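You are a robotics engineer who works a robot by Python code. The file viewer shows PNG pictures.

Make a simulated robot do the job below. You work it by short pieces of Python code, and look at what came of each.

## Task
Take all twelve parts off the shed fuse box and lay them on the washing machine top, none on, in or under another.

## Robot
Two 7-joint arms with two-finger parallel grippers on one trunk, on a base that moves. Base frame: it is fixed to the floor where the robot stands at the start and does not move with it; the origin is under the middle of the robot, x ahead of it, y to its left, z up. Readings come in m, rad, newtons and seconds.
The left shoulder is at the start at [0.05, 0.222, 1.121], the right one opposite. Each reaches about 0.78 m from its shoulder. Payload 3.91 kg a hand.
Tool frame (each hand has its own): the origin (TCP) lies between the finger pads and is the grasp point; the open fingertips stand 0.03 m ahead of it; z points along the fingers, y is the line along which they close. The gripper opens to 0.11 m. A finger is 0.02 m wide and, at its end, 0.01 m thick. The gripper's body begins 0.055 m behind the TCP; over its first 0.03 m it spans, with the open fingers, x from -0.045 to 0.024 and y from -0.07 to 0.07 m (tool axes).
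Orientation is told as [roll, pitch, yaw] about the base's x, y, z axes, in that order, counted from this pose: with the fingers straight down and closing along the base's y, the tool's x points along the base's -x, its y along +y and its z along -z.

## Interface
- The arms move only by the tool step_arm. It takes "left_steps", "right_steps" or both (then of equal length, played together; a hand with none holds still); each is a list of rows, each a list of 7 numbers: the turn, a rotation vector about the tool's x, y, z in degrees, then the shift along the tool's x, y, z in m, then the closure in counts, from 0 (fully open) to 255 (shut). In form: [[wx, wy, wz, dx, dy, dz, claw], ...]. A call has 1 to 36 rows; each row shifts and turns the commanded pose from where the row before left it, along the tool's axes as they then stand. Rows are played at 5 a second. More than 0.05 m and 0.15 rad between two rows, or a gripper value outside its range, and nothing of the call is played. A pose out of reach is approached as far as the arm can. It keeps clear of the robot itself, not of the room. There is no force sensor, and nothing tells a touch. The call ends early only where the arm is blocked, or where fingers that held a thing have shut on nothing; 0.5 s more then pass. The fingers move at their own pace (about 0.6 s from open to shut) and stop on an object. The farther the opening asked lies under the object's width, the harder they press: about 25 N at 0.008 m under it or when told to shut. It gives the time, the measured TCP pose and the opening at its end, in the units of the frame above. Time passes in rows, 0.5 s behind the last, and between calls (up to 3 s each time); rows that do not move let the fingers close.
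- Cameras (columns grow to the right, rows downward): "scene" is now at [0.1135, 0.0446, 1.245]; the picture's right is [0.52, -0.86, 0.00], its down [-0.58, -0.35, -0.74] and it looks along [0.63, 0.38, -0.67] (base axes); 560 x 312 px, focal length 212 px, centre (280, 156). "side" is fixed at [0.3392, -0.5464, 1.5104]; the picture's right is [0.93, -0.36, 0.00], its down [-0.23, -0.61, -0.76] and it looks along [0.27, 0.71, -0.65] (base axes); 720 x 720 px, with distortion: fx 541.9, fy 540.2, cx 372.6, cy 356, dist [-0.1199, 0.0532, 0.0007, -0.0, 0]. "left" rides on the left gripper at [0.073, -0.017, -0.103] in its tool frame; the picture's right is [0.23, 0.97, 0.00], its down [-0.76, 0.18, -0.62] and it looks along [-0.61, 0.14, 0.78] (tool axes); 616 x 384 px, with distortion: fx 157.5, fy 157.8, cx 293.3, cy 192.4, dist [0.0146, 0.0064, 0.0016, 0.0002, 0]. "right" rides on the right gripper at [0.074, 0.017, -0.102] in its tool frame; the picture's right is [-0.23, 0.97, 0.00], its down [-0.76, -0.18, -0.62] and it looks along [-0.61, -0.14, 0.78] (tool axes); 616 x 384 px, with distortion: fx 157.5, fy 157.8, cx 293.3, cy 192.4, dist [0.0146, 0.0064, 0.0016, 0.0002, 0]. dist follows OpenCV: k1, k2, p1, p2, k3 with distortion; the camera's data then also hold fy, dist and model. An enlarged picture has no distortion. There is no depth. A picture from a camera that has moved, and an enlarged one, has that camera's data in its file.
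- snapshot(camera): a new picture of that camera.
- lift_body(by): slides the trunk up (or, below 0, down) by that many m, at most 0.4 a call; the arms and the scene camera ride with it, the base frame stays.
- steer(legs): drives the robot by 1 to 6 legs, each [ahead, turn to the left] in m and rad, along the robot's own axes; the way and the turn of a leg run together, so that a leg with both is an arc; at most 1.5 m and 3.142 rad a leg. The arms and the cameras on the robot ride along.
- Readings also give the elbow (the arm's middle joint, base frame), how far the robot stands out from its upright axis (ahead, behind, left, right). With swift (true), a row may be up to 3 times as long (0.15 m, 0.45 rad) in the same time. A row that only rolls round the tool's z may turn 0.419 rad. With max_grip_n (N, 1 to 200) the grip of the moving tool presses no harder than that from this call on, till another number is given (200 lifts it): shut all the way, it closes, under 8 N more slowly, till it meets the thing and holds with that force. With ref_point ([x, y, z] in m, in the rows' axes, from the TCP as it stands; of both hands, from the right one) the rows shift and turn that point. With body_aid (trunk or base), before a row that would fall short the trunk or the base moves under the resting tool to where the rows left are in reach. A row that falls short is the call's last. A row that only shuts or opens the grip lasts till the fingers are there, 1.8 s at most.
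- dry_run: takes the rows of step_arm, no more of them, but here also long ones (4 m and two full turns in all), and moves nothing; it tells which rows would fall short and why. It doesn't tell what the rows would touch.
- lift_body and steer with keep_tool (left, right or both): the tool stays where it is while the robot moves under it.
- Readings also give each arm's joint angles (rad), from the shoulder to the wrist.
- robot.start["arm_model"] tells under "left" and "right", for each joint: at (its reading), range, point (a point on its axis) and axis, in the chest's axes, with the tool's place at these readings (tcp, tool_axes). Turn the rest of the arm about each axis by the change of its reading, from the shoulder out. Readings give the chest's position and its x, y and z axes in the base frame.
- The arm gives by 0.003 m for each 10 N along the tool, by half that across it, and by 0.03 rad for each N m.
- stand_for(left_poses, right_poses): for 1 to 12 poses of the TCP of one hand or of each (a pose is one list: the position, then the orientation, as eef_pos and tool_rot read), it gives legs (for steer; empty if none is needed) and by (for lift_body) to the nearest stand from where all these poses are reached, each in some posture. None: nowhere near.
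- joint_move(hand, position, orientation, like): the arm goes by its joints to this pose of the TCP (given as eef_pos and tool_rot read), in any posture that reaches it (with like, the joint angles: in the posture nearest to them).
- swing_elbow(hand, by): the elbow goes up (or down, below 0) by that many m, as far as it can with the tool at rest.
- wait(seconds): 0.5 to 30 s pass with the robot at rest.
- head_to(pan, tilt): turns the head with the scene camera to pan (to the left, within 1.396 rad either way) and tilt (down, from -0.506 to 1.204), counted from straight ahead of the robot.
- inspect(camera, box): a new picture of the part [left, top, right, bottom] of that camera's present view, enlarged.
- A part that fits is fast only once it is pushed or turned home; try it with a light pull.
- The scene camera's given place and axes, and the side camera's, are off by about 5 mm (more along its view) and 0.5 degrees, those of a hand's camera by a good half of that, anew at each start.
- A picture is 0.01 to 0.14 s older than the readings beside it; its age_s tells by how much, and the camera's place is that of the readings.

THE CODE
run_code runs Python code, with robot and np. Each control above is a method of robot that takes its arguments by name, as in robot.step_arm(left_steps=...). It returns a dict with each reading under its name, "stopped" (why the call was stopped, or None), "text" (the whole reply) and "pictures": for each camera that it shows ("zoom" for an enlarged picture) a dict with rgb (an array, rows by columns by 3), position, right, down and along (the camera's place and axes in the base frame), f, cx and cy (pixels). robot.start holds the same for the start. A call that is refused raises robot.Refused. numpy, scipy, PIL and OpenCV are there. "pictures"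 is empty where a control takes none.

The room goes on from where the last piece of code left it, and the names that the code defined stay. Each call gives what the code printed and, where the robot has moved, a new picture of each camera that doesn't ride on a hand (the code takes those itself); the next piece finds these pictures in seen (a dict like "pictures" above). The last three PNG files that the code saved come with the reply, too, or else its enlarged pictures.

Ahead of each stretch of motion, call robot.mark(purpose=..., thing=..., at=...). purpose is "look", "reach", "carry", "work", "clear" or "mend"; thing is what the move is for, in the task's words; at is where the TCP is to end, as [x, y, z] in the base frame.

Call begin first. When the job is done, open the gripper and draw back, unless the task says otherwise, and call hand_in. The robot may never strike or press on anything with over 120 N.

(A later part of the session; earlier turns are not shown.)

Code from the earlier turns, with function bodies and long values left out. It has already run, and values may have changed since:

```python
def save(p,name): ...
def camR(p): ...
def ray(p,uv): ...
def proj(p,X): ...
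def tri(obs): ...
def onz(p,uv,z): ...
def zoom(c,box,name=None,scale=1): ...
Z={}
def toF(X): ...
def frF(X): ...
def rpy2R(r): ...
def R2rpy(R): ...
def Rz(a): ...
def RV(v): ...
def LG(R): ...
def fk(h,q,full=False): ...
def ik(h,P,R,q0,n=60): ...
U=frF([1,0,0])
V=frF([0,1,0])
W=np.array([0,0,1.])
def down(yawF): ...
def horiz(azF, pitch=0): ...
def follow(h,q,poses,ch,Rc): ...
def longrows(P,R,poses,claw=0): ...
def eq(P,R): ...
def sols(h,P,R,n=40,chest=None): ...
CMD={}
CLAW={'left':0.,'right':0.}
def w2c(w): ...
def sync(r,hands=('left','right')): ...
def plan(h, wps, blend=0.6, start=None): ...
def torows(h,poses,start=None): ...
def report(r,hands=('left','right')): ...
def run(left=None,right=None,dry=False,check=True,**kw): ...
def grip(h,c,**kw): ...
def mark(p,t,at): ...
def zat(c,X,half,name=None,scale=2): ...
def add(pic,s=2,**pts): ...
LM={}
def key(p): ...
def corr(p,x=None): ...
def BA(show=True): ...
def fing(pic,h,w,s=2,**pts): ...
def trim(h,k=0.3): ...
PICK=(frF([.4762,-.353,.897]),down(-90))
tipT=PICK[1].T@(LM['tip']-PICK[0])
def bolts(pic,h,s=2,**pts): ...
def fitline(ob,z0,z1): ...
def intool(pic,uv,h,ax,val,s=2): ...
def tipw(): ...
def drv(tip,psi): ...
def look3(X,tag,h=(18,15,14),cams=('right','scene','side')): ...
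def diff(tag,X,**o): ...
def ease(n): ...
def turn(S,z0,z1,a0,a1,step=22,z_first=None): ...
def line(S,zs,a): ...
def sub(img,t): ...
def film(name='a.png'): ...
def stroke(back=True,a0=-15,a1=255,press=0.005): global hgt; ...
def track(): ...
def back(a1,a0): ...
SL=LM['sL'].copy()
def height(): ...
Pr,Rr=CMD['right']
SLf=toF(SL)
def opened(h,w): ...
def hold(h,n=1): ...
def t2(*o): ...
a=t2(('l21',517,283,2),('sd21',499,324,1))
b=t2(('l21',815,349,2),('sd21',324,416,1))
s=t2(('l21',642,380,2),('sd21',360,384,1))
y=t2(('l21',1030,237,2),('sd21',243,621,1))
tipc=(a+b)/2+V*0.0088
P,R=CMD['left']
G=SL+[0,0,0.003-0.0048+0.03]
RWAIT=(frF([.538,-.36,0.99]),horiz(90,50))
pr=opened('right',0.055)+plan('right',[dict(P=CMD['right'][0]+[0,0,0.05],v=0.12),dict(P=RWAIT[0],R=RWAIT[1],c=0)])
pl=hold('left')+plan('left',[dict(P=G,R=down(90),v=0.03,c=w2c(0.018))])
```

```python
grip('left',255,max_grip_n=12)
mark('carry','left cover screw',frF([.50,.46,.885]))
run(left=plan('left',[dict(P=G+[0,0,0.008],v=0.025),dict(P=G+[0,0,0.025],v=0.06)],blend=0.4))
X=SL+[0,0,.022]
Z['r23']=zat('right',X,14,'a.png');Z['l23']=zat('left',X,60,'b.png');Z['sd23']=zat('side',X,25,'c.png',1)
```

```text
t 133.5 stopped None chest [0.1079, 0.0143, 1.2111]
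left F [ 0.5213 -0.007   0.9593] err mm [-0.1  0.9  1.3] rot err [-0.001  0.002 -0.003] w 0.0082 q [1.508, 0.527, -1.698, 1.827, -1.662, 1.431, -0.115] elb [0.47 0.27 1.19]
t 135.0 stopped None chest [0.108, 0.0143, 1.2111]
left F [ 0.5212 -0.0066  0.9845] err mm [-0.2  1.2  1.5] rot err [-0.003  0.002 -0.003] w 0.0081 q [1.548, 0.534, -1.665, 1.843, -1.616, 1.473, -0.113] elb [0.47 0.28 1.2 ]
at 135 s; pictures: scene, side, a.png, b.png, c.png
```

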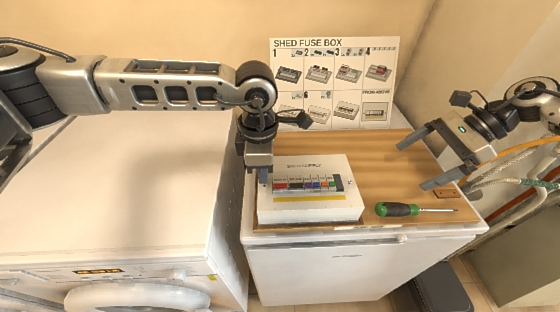

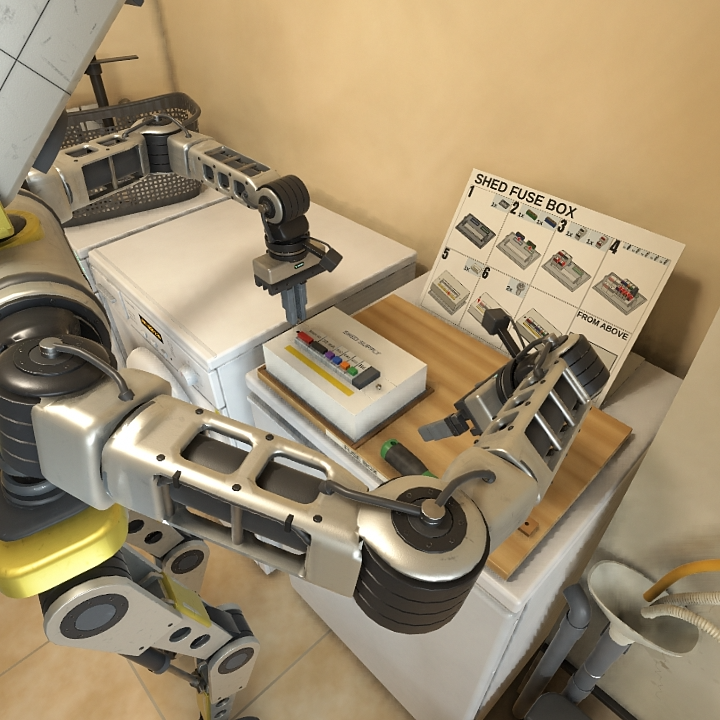

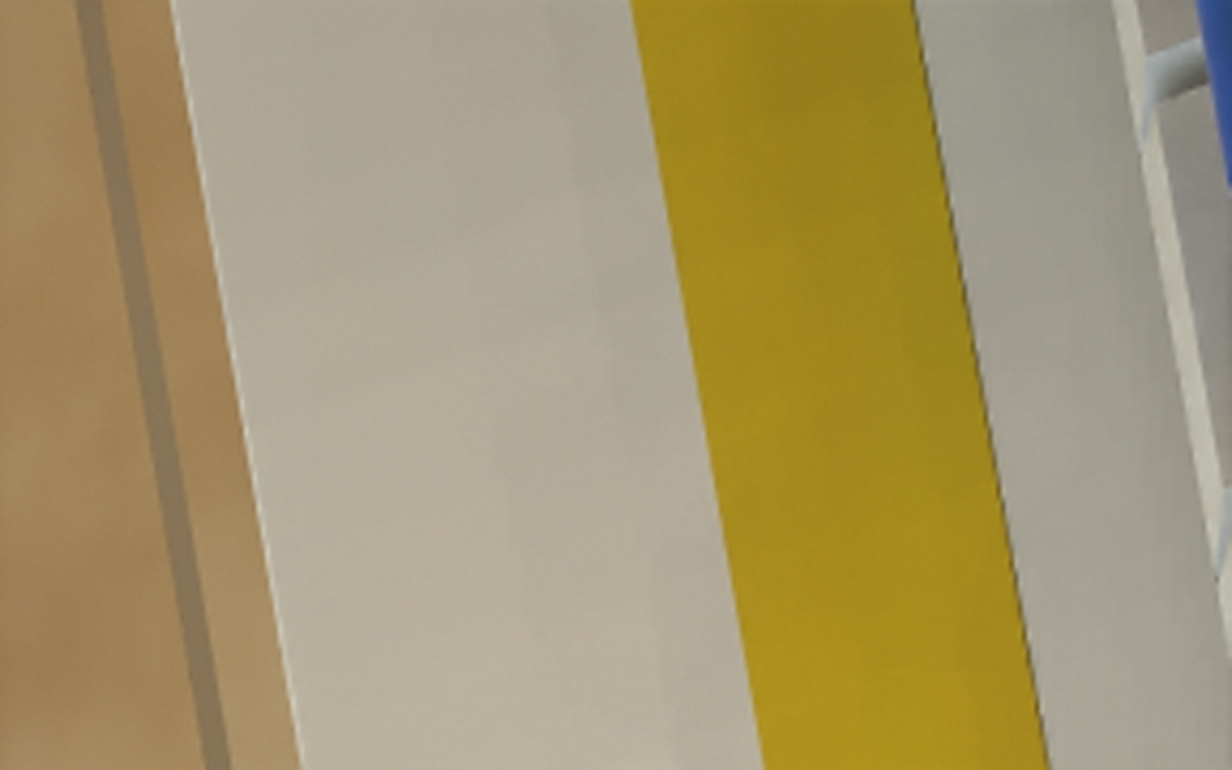

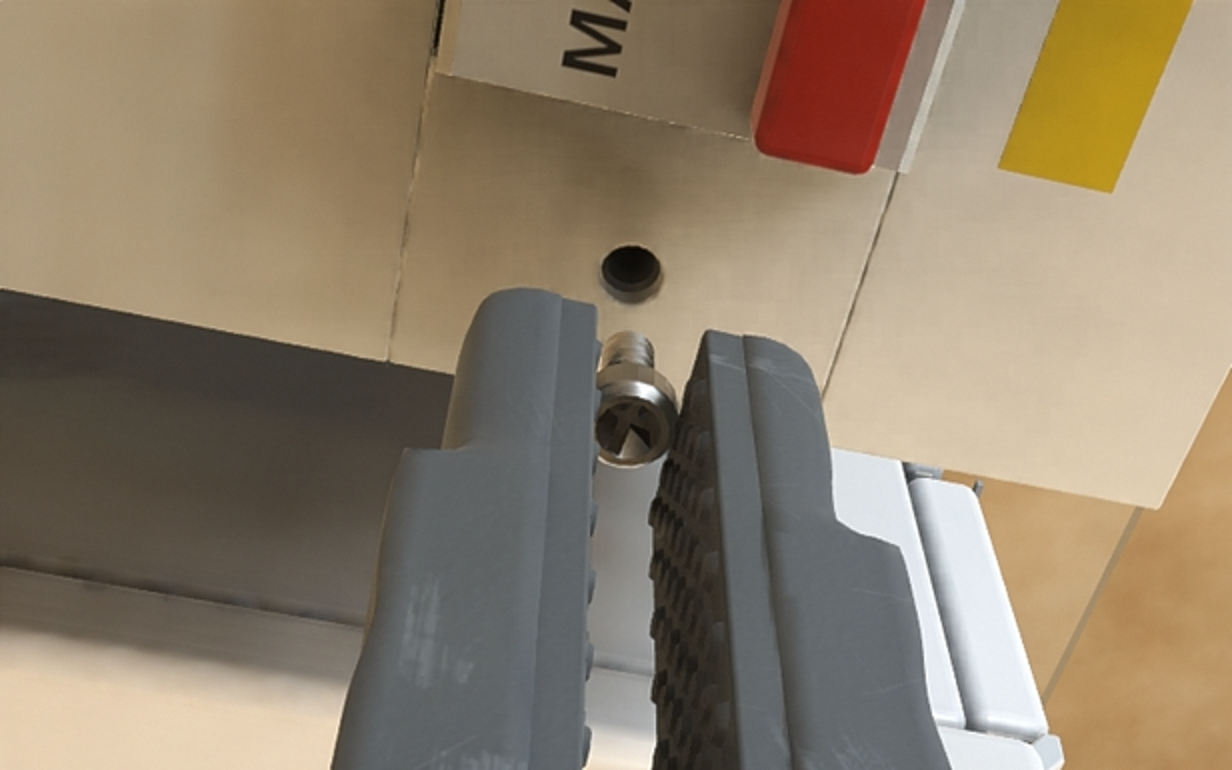

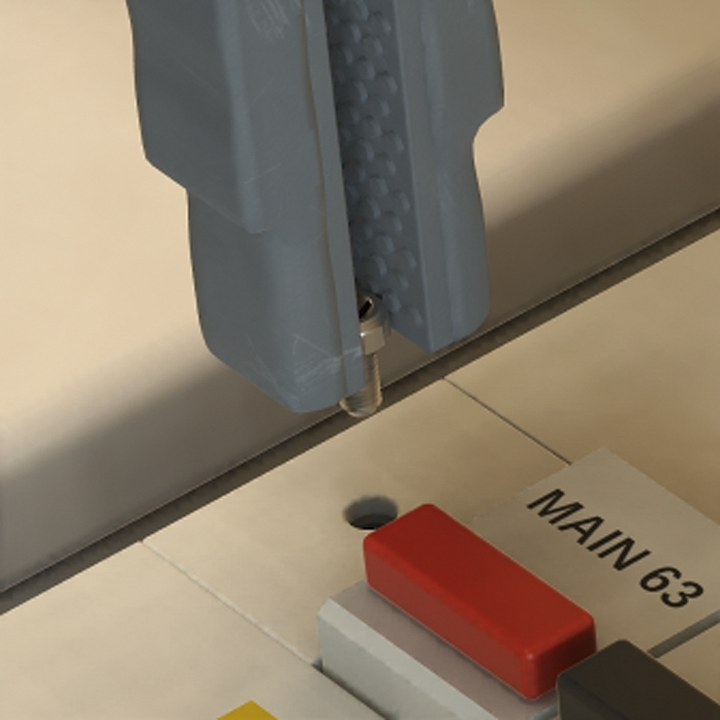

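```python
t2(('r7',263,487,2),('l_wm',101,608,2),('sc_wm2',1011,190,2),('l5',1164,86,2))
t2(('r7',292,477,2),('l_wm',106,629,2),('sc_wm2',1018,168,2),('l5',1161,104,2))
Z['sd24']=zat('side',frF([.43,.13,.85]),20,'a.png',1);Z['sd24b']=zat('side',frF([.43,.72,.85]),20,'b.png',1);Z['sc24']=zat('scene',frF([.43,.13,.85]),30,'c.png',2)
for p,uv in [('sd_wm2',(196,124)),('sd_wm2',(1320,1088)),('l_wm',(1230,406)),('l_wm',(106,629)),('sc_wm2',(2,61)),('r7',(219,2))]:
    print(p,[toF(onz(corr(Z[p]),(uv[0]/2,uv[1]/2),z)) for z in (0.845,0.85)])
```

```text
[0.4145 0.1264 0.8477] [0.3 0.2 0.4 0.5]
[0.4223 0.1262 0.8485] [1.2 0.1 0.4 0.8]
sd_wm2 [array([0.42  , 0.7279, 0.845 ]), array([0.4176, 0.7176, 0.85  ])]
sd_wm2 [array([0.4236, 0.2363, 0.845 ]), array([0.4212, 0.2297, 0.85  ])]
l_wm [array([0.4142, 0.4965, 0.845 ]), array([0.4124, 0.4921, 0.85  ])]
l_wm [array([0.4236, 0.1257, 0.845 ]), array([0.4218, 0.1266, 0.85  ])]
sc_wm2 [array([0.4221, 0.5083, 0.845 ]), array([0.4183, 0.502 , 0.85  ])]
r7 [array([0.4175, 0.4905, 0.845 ]), array([0.4189, 0.4721, 0.85  ])]
at 135 s; pictures: a.png, b.png, c.png
```

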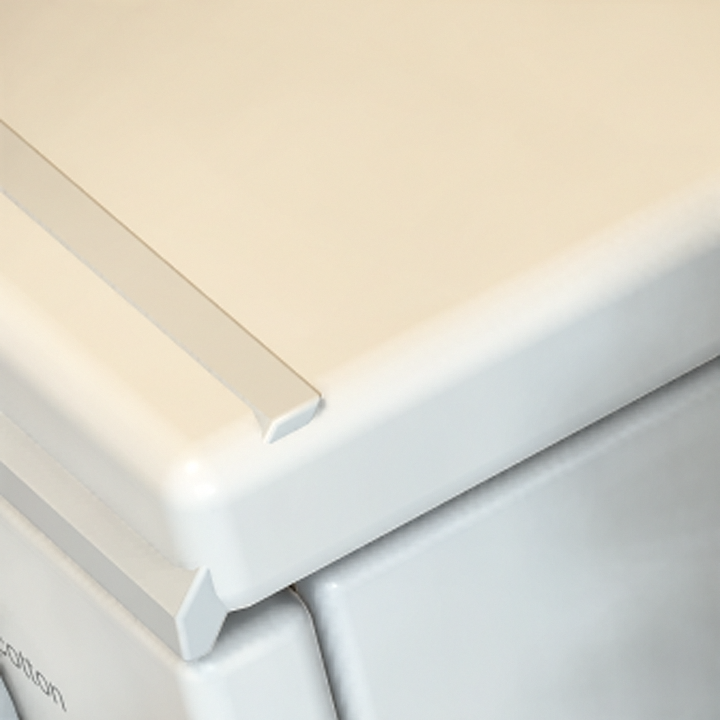

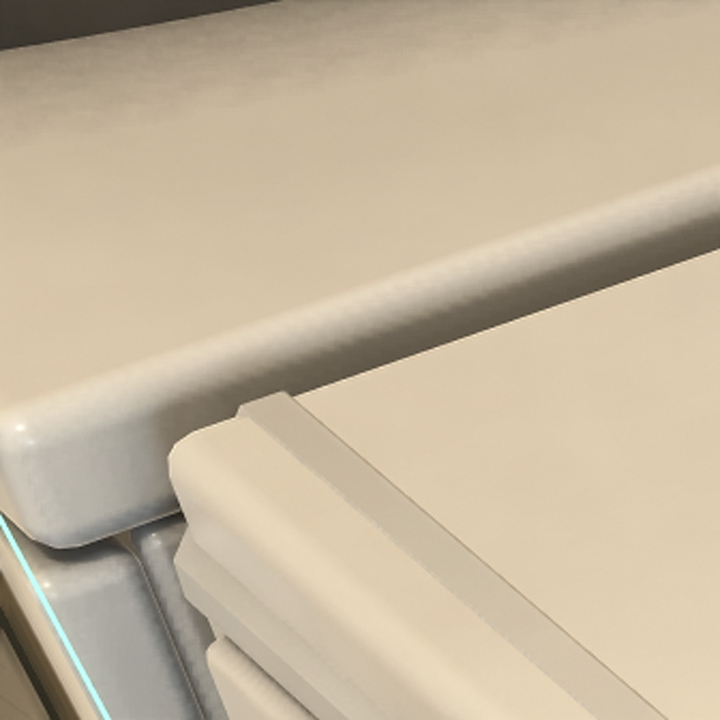

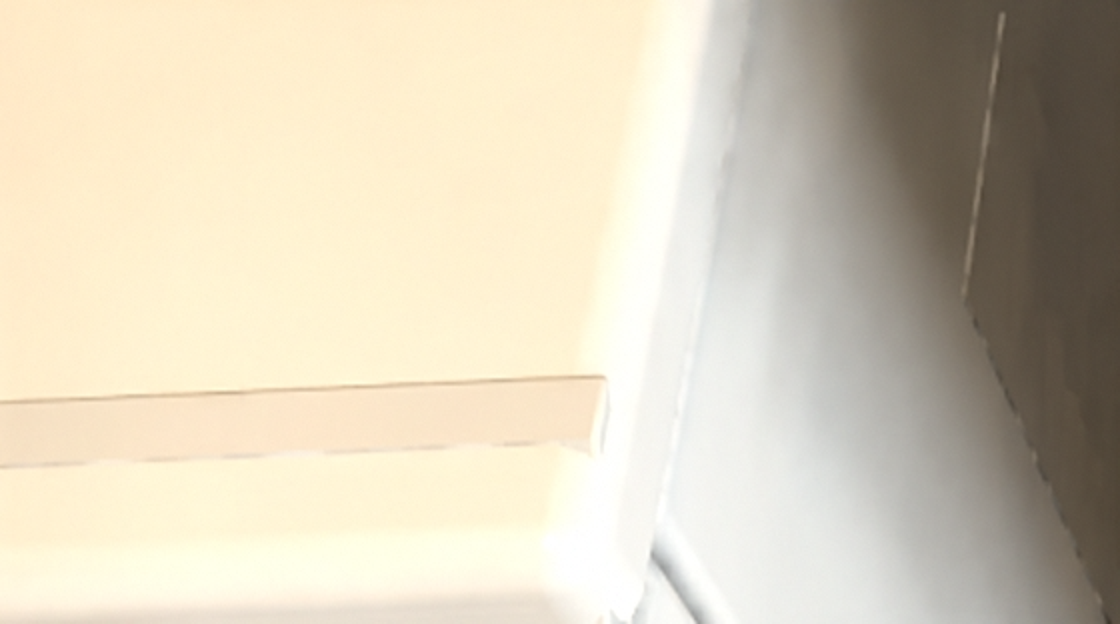

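```python
WZ=0.8495
RT=RV(U*np.radians(35))@down(90);print(toF(RT[:,2]))
def screwpose(u,v): return frF([u,v,WZ+0.0018])-RT[:,2]*0.0415
trim('left',0.7)
PS=screwpose(.50,.47);mark('carry','left cover screw',PS)
run(left=plan('left',[dict(P=frF([.52,.08,0.995])),dict(P=PS+[0,0,0.045],R=RT),dict(P=PS+[0,0,0.01],v=0.1),dict(P=PS,v=0.03)]))
X=frF([.5,.47,.855])
Z['l25']=zat('left',X,60,'b.png');Z['sd25']=zat('side',X,20,'c.png',1);Z['sc25']=zat('scene',X,25,'a.png')
```

```text
[-0.      0.5736 -0.8192]
t 138.9 stopped None chest [0.108, 0.0143, 1.2116]
left F [0.5019 0.4452 0.8855] err mm [ 1.9 -1.   0.2] rot err [0.    0.    0.003] w 0.0081 q [1.368, 1.428, -1.936, 1.834, -2.258, 1.44, -0.785] elb [0.29 0.46 1.19]
at 139 s; pictures: scene, side, b.png, c.png, a.png
```

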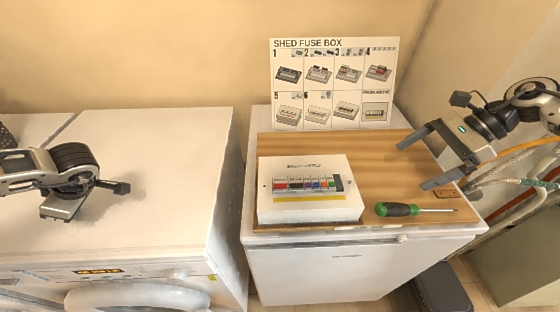

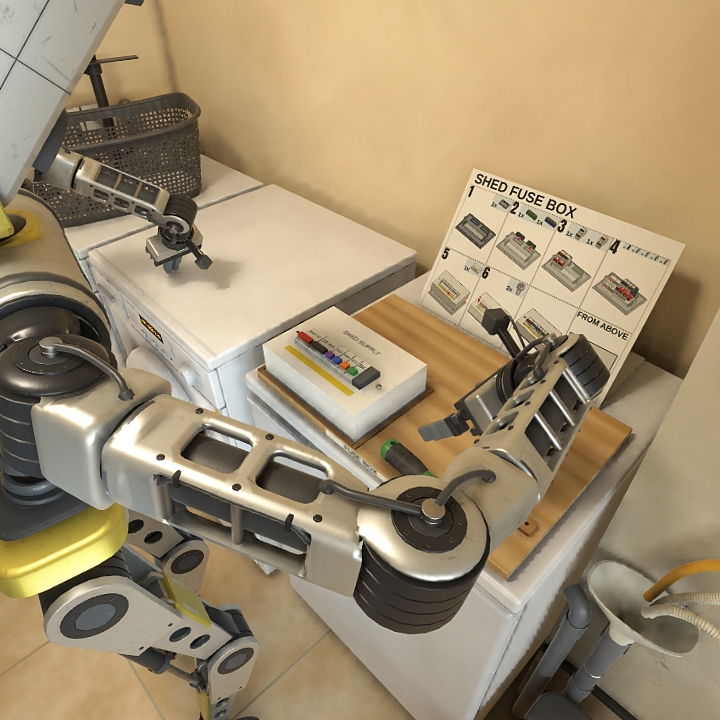

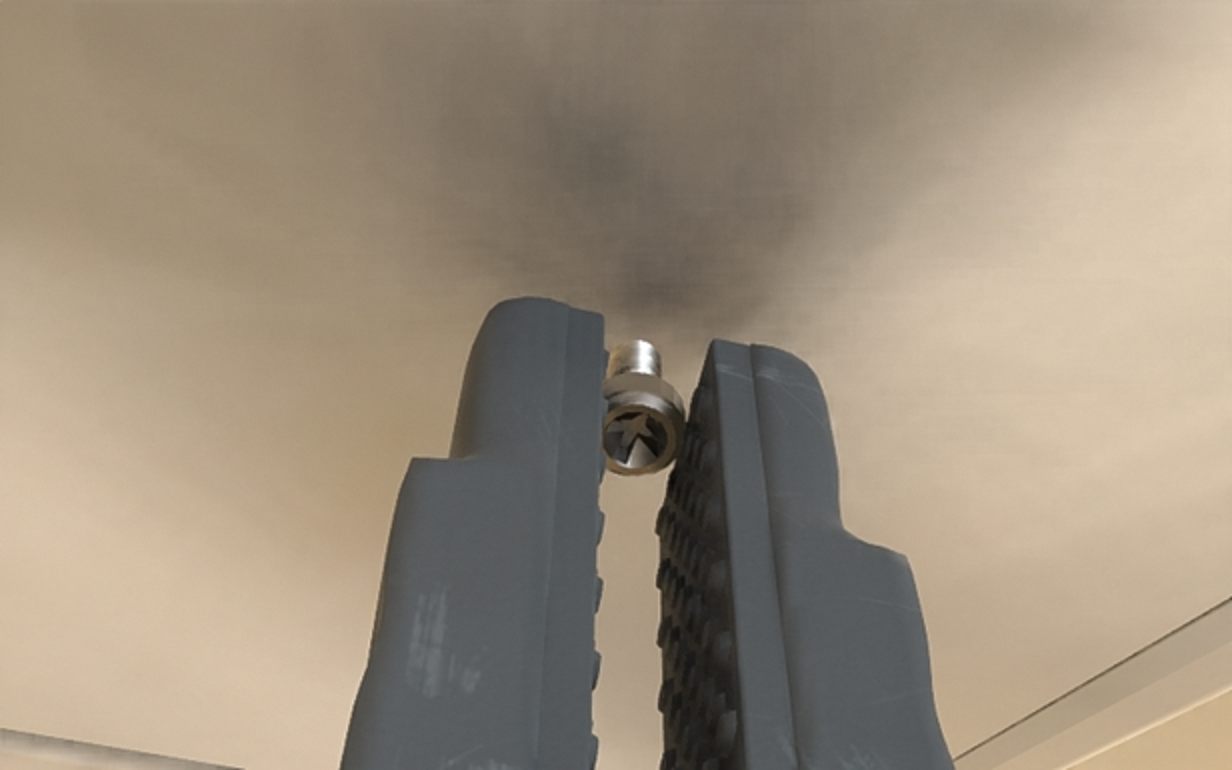

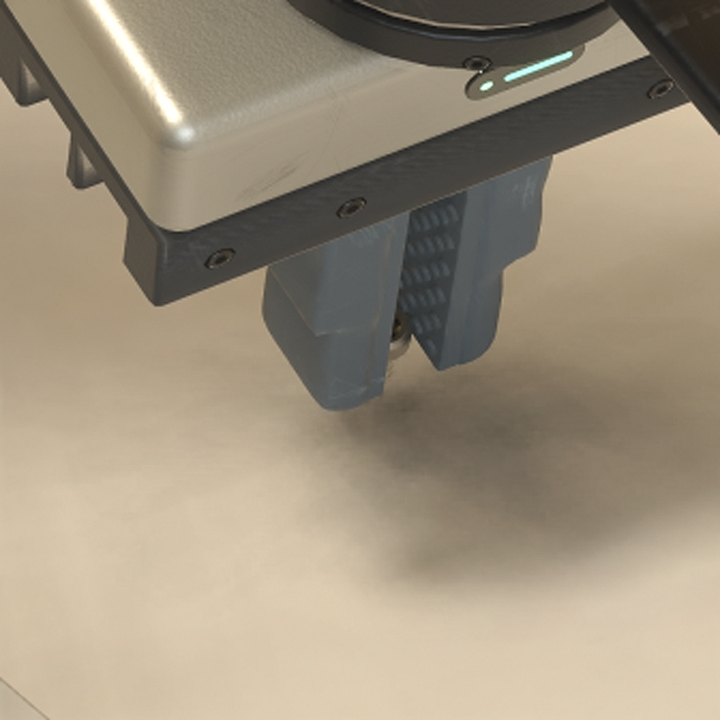

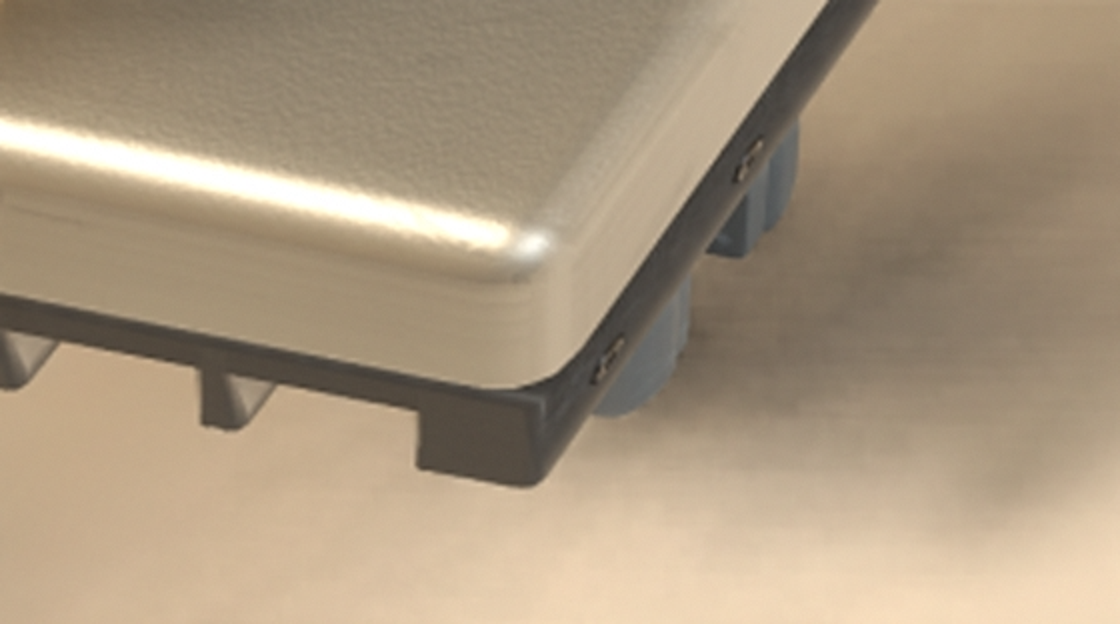

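```python
P,R=CMD['left'];P=P-[0,0,0.0025]
run(left=[(P,R,255.),(P,R,255.),(P,R,w2c(0.022))])
Z['l26']=zat('left',X,90,'b.png');Z['sd26']=zat('side',X,20,'c.png',1)
```

```text
t 139.8 stopped None chest [0.108, 0.0143, 1.2116]
left F [0.5019 0.447  0.885 ] err mm [1.9 0.9 2.2] rot err [ 0.    -0.001  0.004] w 0.0221 q [1.365, 1.426, -1.937, 1.831, -2.258, 1.435, -0.782] elb [0.29 0.46 1.19]
at 140 s; pictures: scene, side, b.png, c.png
```

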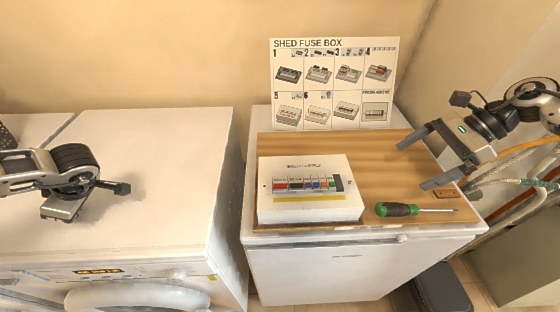

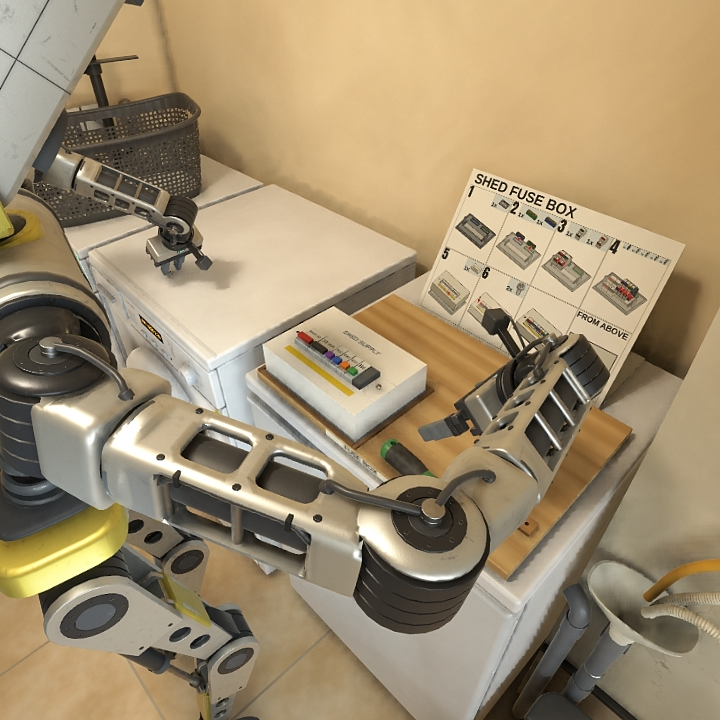

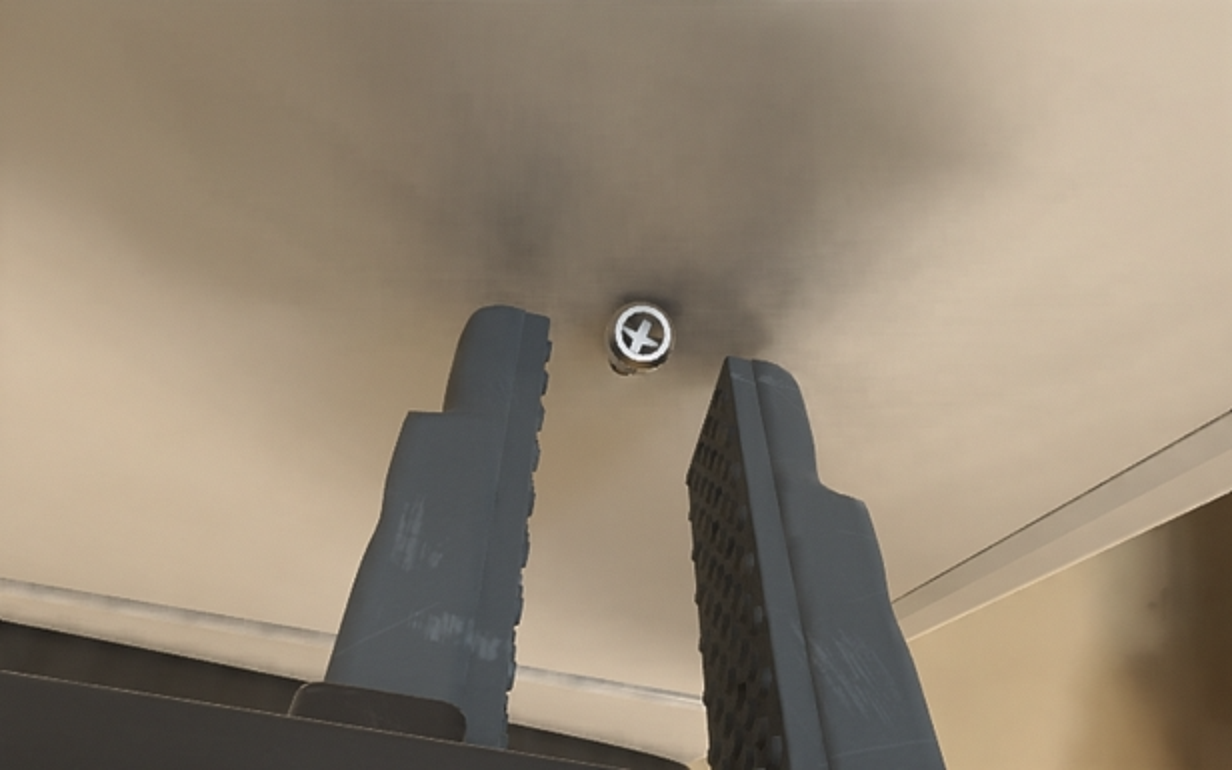

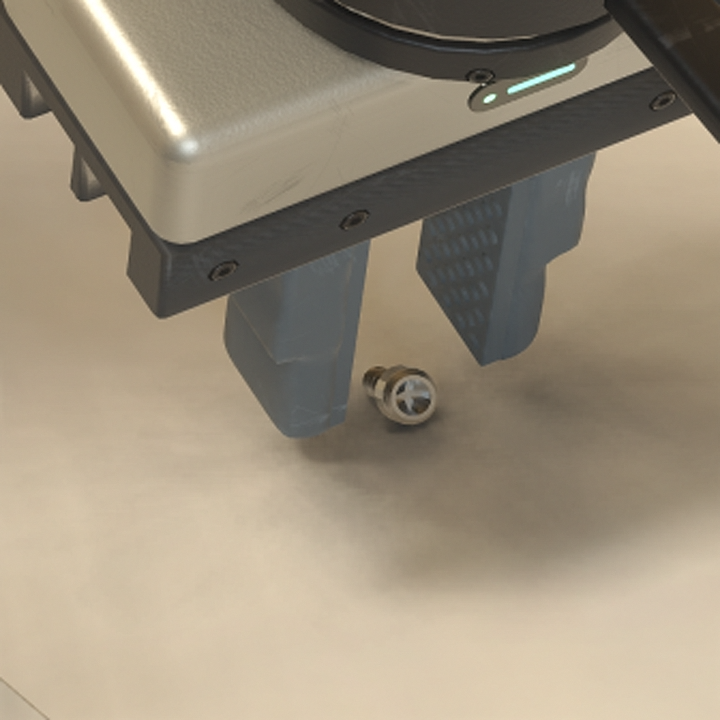

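```python
trim('left',0.5)
SR=LM['sR'].copy();GR=SR+[0,0,0.0288]
mark('reach','right cover screw',GR)
P,R=CMD['left']
run(left=plan('left',[dict(P=P+[0,0,0.04],v=0.15),dict(P=frF([.52,.08,1.0]),R=down(90),v=0.235),dict(P=GR+[0,0,0.045],v=0.235),dict(P=GR+[0,0,0.011],v=0.08)]))
Z['l27']=zat('left',SR+[0,0,.006],60,'b.png');Z['sd27']=zat('side',SR+[0,0,.01],25,'c.png',1)
```

```text
t 144.3 stopped None chest [0.108, 0.0143, 1.2113]
left F [ 0.5225 -0.2096  0.9686] err mm [-0.6 -1.7 -1. ] rot err [0.003 0.004 0.001] w 0.0221 q [1.501, -0.166, -1.667, 1.11, -1.592, 1.468, -0.14] elb [0.46 0.07 1.19]
at 144 s; pictures: scene, side, b.png, c.png
```

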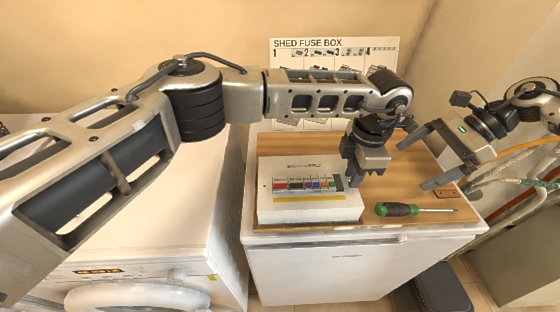

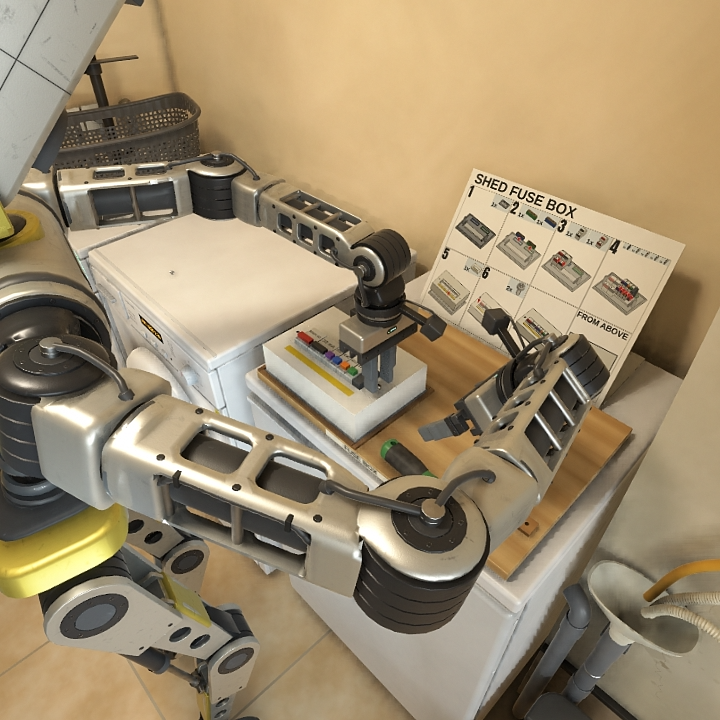

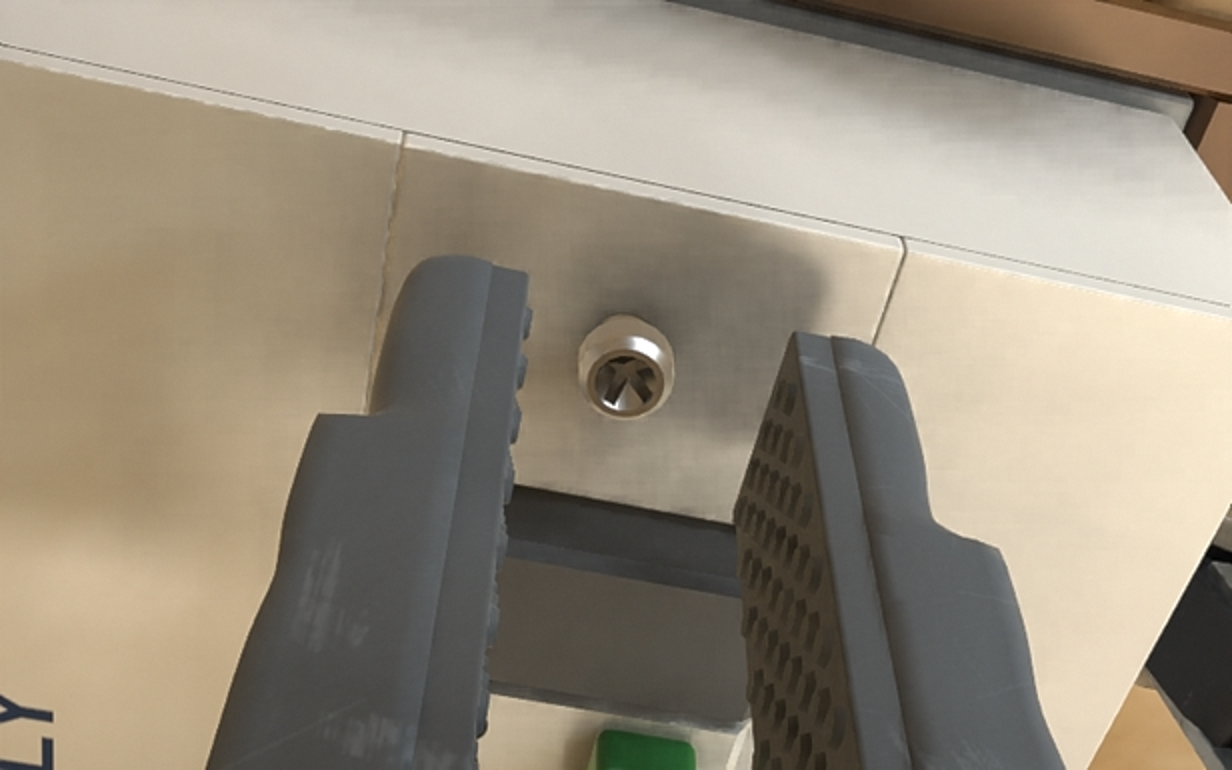

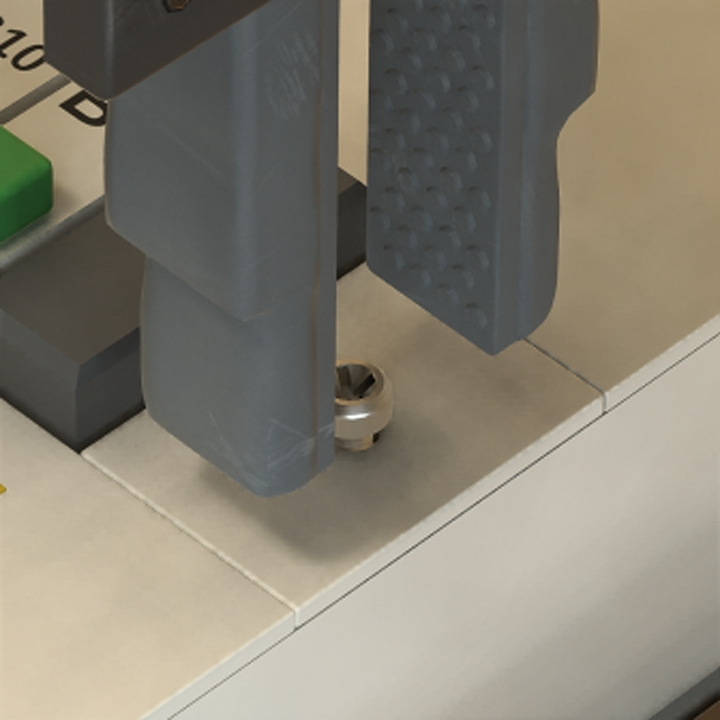

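```python
a=t2(('l27',529,273,2),('sd27',493,356,1));b=t2(('l27',795,332,2),('sd27',334,463,1));s=t2(('l27',626,383,2),('sd27',351,382,1))
tipc=(a+b)/2+V*0.0088;print('screw - fingertip centre',toF(s-tipc))
trim('left',0.5);P,R=CMD['left'];CMD['left']=(SR+[0,0,0.003]-(s-tipc)+[0,0,0.03],R);print(toF(CMD['left'][0]))
G=SR+[0,0,0.003-0.0048+0.03]
p=plan('left',[dict(P=G,R=down(90),v=0.03,c=w2c(0.018))],blend=0.4)
r=run(left=p+[p[-1],(*p[-1][:2],255.)],max_grip_n=12)
assert 0.007<r['left_width']<0.01
PS=screwpose(.565,.47)-[0,0,0.001];mark('carry','right cover screw',PS)
run(left=plan('left',[dict(P=G+[0,0,0.008],v=0.025),dict(P=G+[0,0,0.025],v=0.06)],blend=0.4))
X=SR+[0,0,.022]
Z['l28']=zat('left',X,60,'b.png');Z['sd28']=zat('side',X,25,'c.png',1)
```

```text
[ 0.5331 -0.2183  0.9379] [0.8 0.8]
[ 0.5094 -0.2183  0.9382] [0.9 0.9]
[ 0.5222 -0.2079  0.9343] [0.9 0.9]
screw - fingertip centre [ 0.0009  0.0017 -0.0037]
[ 0.5222 -0.2096  0.9665]
t 146.3 stopped None chest [0.108, 0.0143, 1.2113]
left F [ 0.5239 -0.2068  0.96  ] err mm [0.8 1.1 2. ] rot err [ 0.003 -0.006  0.003] w 0.0081 q [1.491, -0.159, -1.681, 1.121, -1.607, 1.452, -0.134] elb [0.46 0.07 1.19]
t 147.8 stopped None chest [0.108, 0.0143, 1.2113]
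left F [ 0.522  -0.2077  0.9862] err mm [-1.   0.3  3.2] rot err [ 0.003 -0.006  0.003] w 0.0081 q [1.534, -0.155, -1.649, 1.136, -1.58, 1.492, -0.127] elb [0.46 0.08 1.2 ]
at 148 s; pictures: scene, side, b.png, c.png
```

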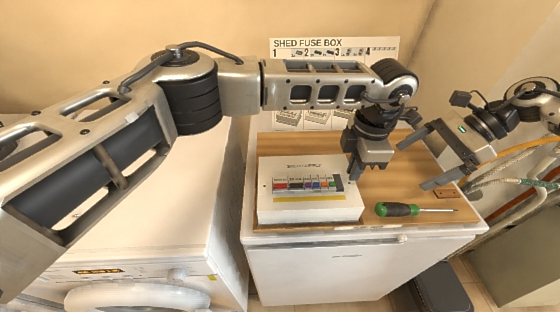

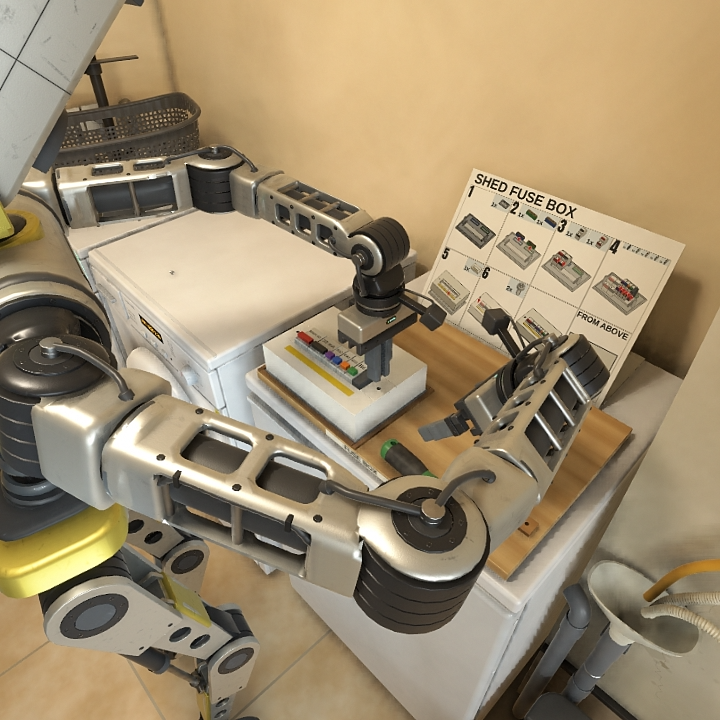

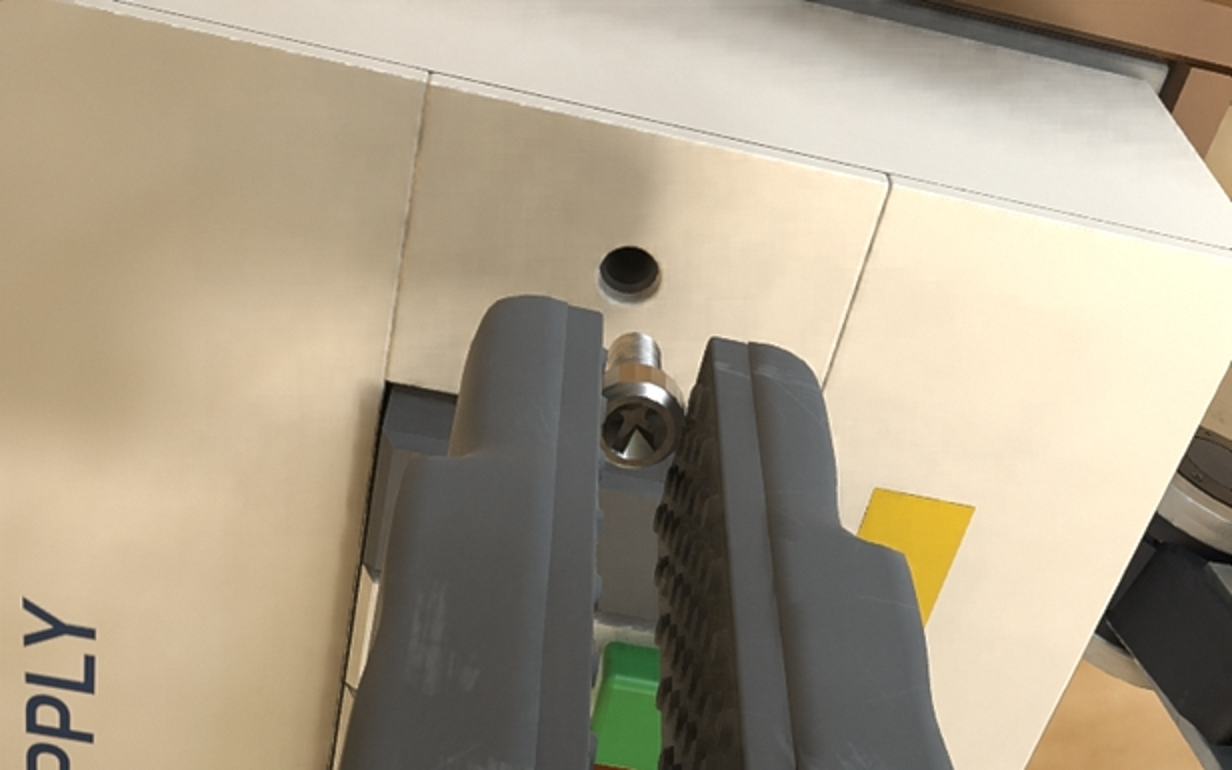

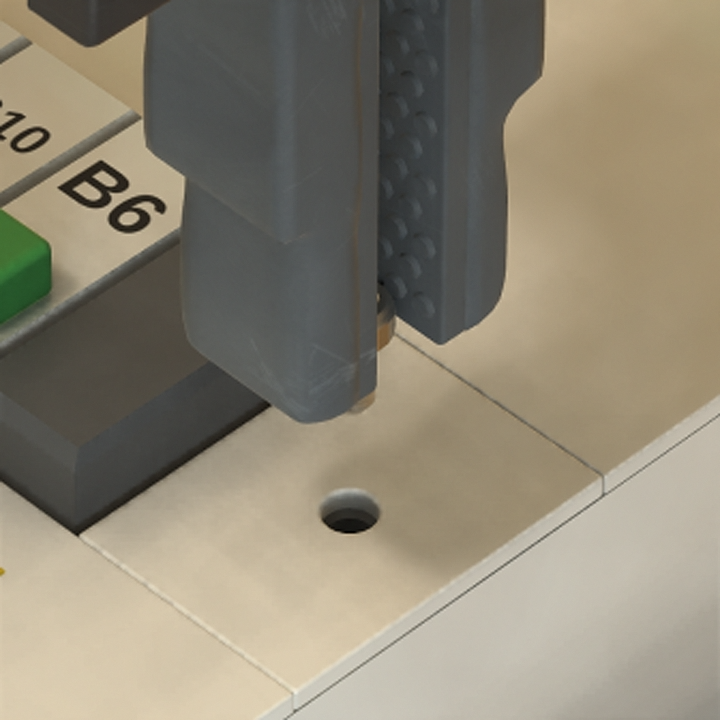

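```python
trim('left',0.8)
p=plan('left',[dict(P=frF([.525,-.17,1.005])),dict(P=frF([.54,.08,1.0]),v=0.235),dict(P=PS+[0,0,0.045],R=RT,v=0.235),dict(P=PS+[0,0,0.01],v=0.1),dict(P=PS,v=0.03)])
run(left=p)
mark('clear','right cover screw',PS+[0,0,0.04])
grip('left',w2c(0.022))
X=frF([.565,.47,.855]);Z['l29']=zat('left',X,90,'b.png')
CC=(LM['FL']+LM['FR']+LM['BL']+LM['BR'])/4;print(toF(CC));dl=0.42
Vb=Rz(np.radians(dl))@V;Ub=Rz(np.radians(dl))@U
def cov(h,gap,off=np.zeros(3)):
    s=1 if h=='left' else -1
    return dict(P=np.array([CC[0],CC[1],0.926])+s*Vb*(0.1155+0.0262+gap)+off,R=horiz(-s*90+dl,50))
trim('left',0.4);trim('right',0.6)
P,R=CMD['left']
pl=plan('left',[dict(P=P+[0,0,0.04],v=0.15),dict(cov('left',0.05,W*0.015),c=0),dict(cov('left',0.007),v=0.1)])
pr=plan('right',[dict(T=1.4),dict(cov('right',0.025,W*0.02),v=0.15),dict(cov('right',0.007),v=0.08)])
run(left=pl,right=pr,dry=True)
```

```text
t 152.1 stopped None chest [0.1078, 0.0139, 1.2111]
left F [0.5687 0.4462 0.8852] err mm [ 3.7 -0.   0.9] rot err [-0.005 -0.003 -0.001] w 0.0081 q [1.447, 1.234, -1.993, 1.557, -2.149, 1.379, -0.878] elb [0.34 0.44 1.19]
t 152.7 stopped None chest [0.1079, 0.0143, 1.2109]
left F [0.5682 0.4468 0.8814] err mm [ 3.2  0.6 -2.9] rot err [-0.004  0.007 -0.002] w 0.0222 q [1.443, 1.227, -1.995, 1.548, -2.143, 1.381, -0.881] elb [0.34 0.44 1.19]
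[ 0.5371 -0.1078  0.9258]
16 rows: every row is in reach
at 153 s; pictures: scene, side, b.png
```

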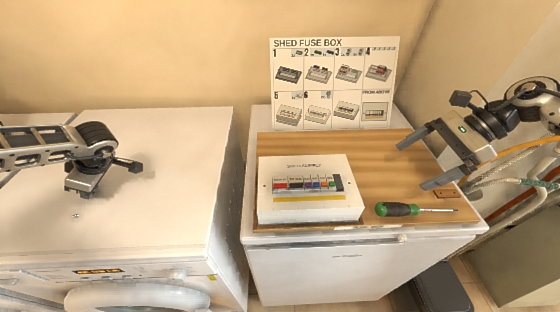

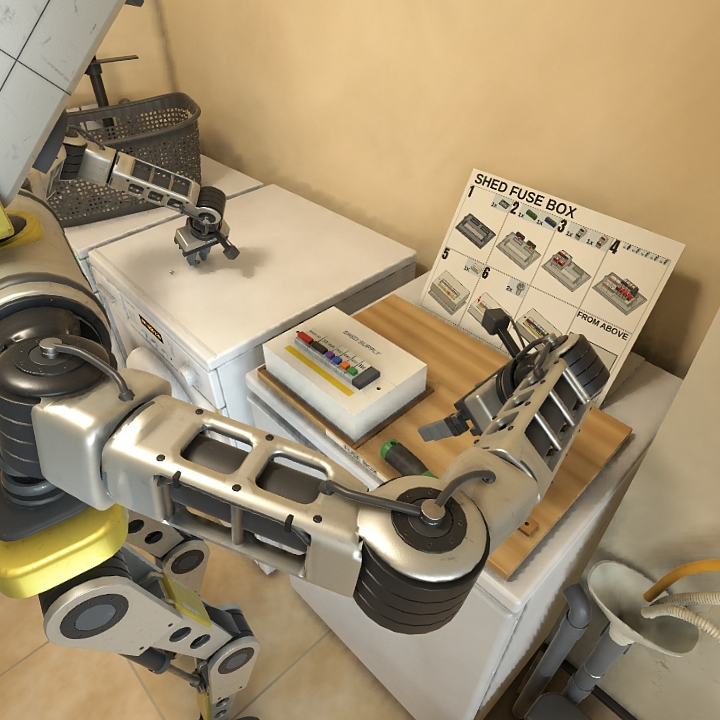

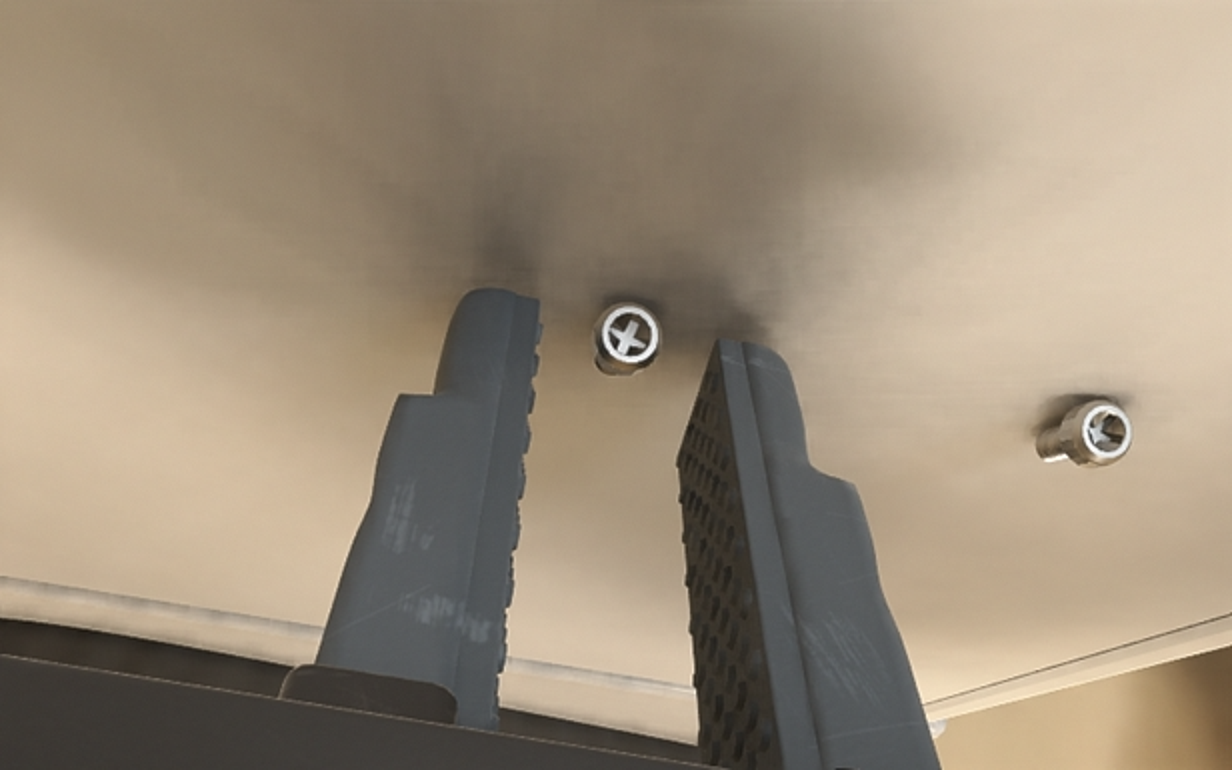

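```python
mark('reach','cover',cov('left',0)['P'])
run(left=pl,right=pr,max_grip_n=200)
Z['l30']=zat('left',frF([.537,.008,.91]),150,'a.png');Z['r30']=zat('right',frF([.537,-.223,.91]),150,'b.png');Z['sc30']=zat('scene',CC,90,'c.png')
for h in ('left','right'): trim(h,0.8)
SH=V*0.387;DZ=WZ-0.871
def both(f): return {h:plan(h,f(h)) for h in ('left','right')}
run(**both(lambda h:[dict(cov(h,-0.004),v=0.05),dict(cov(h,-0.004,W*0.1),v=0.1),dict(cov(h,-0.004,W*0.1+SH)),dict(cov(h,-0.004,W*DZ+SH),v=0.1)]),dry=True)
```

```text
t 156.5 stopped None chest [0.108, 0.0143, 1.2111]
left F [0.538  0.0408 0.9254] err mm [ 2.  -0.1 -0.6] rot err [-0.002  0.004 -0.005] w 0.11 q [1.328, 1.002, -1.747, 1.883, -1.319, 0.679, -0.784] elb [0.39 0.39 1.17]
right F [ 0.5364 -0.2552  0.9263] err mm [-1.8  1.3  0.3] rot err [ 0.001 -0.002 -0.   ] w 0.1098 q [1.229, 0.859, -1.527, 1.497, -1.087, 1.075, -1.33] elb [ 0.28 -0.49  1.14]
25 rows: every row is in reach
at 156 s; pictures: scene, side, a.png, b.png, c.png
```

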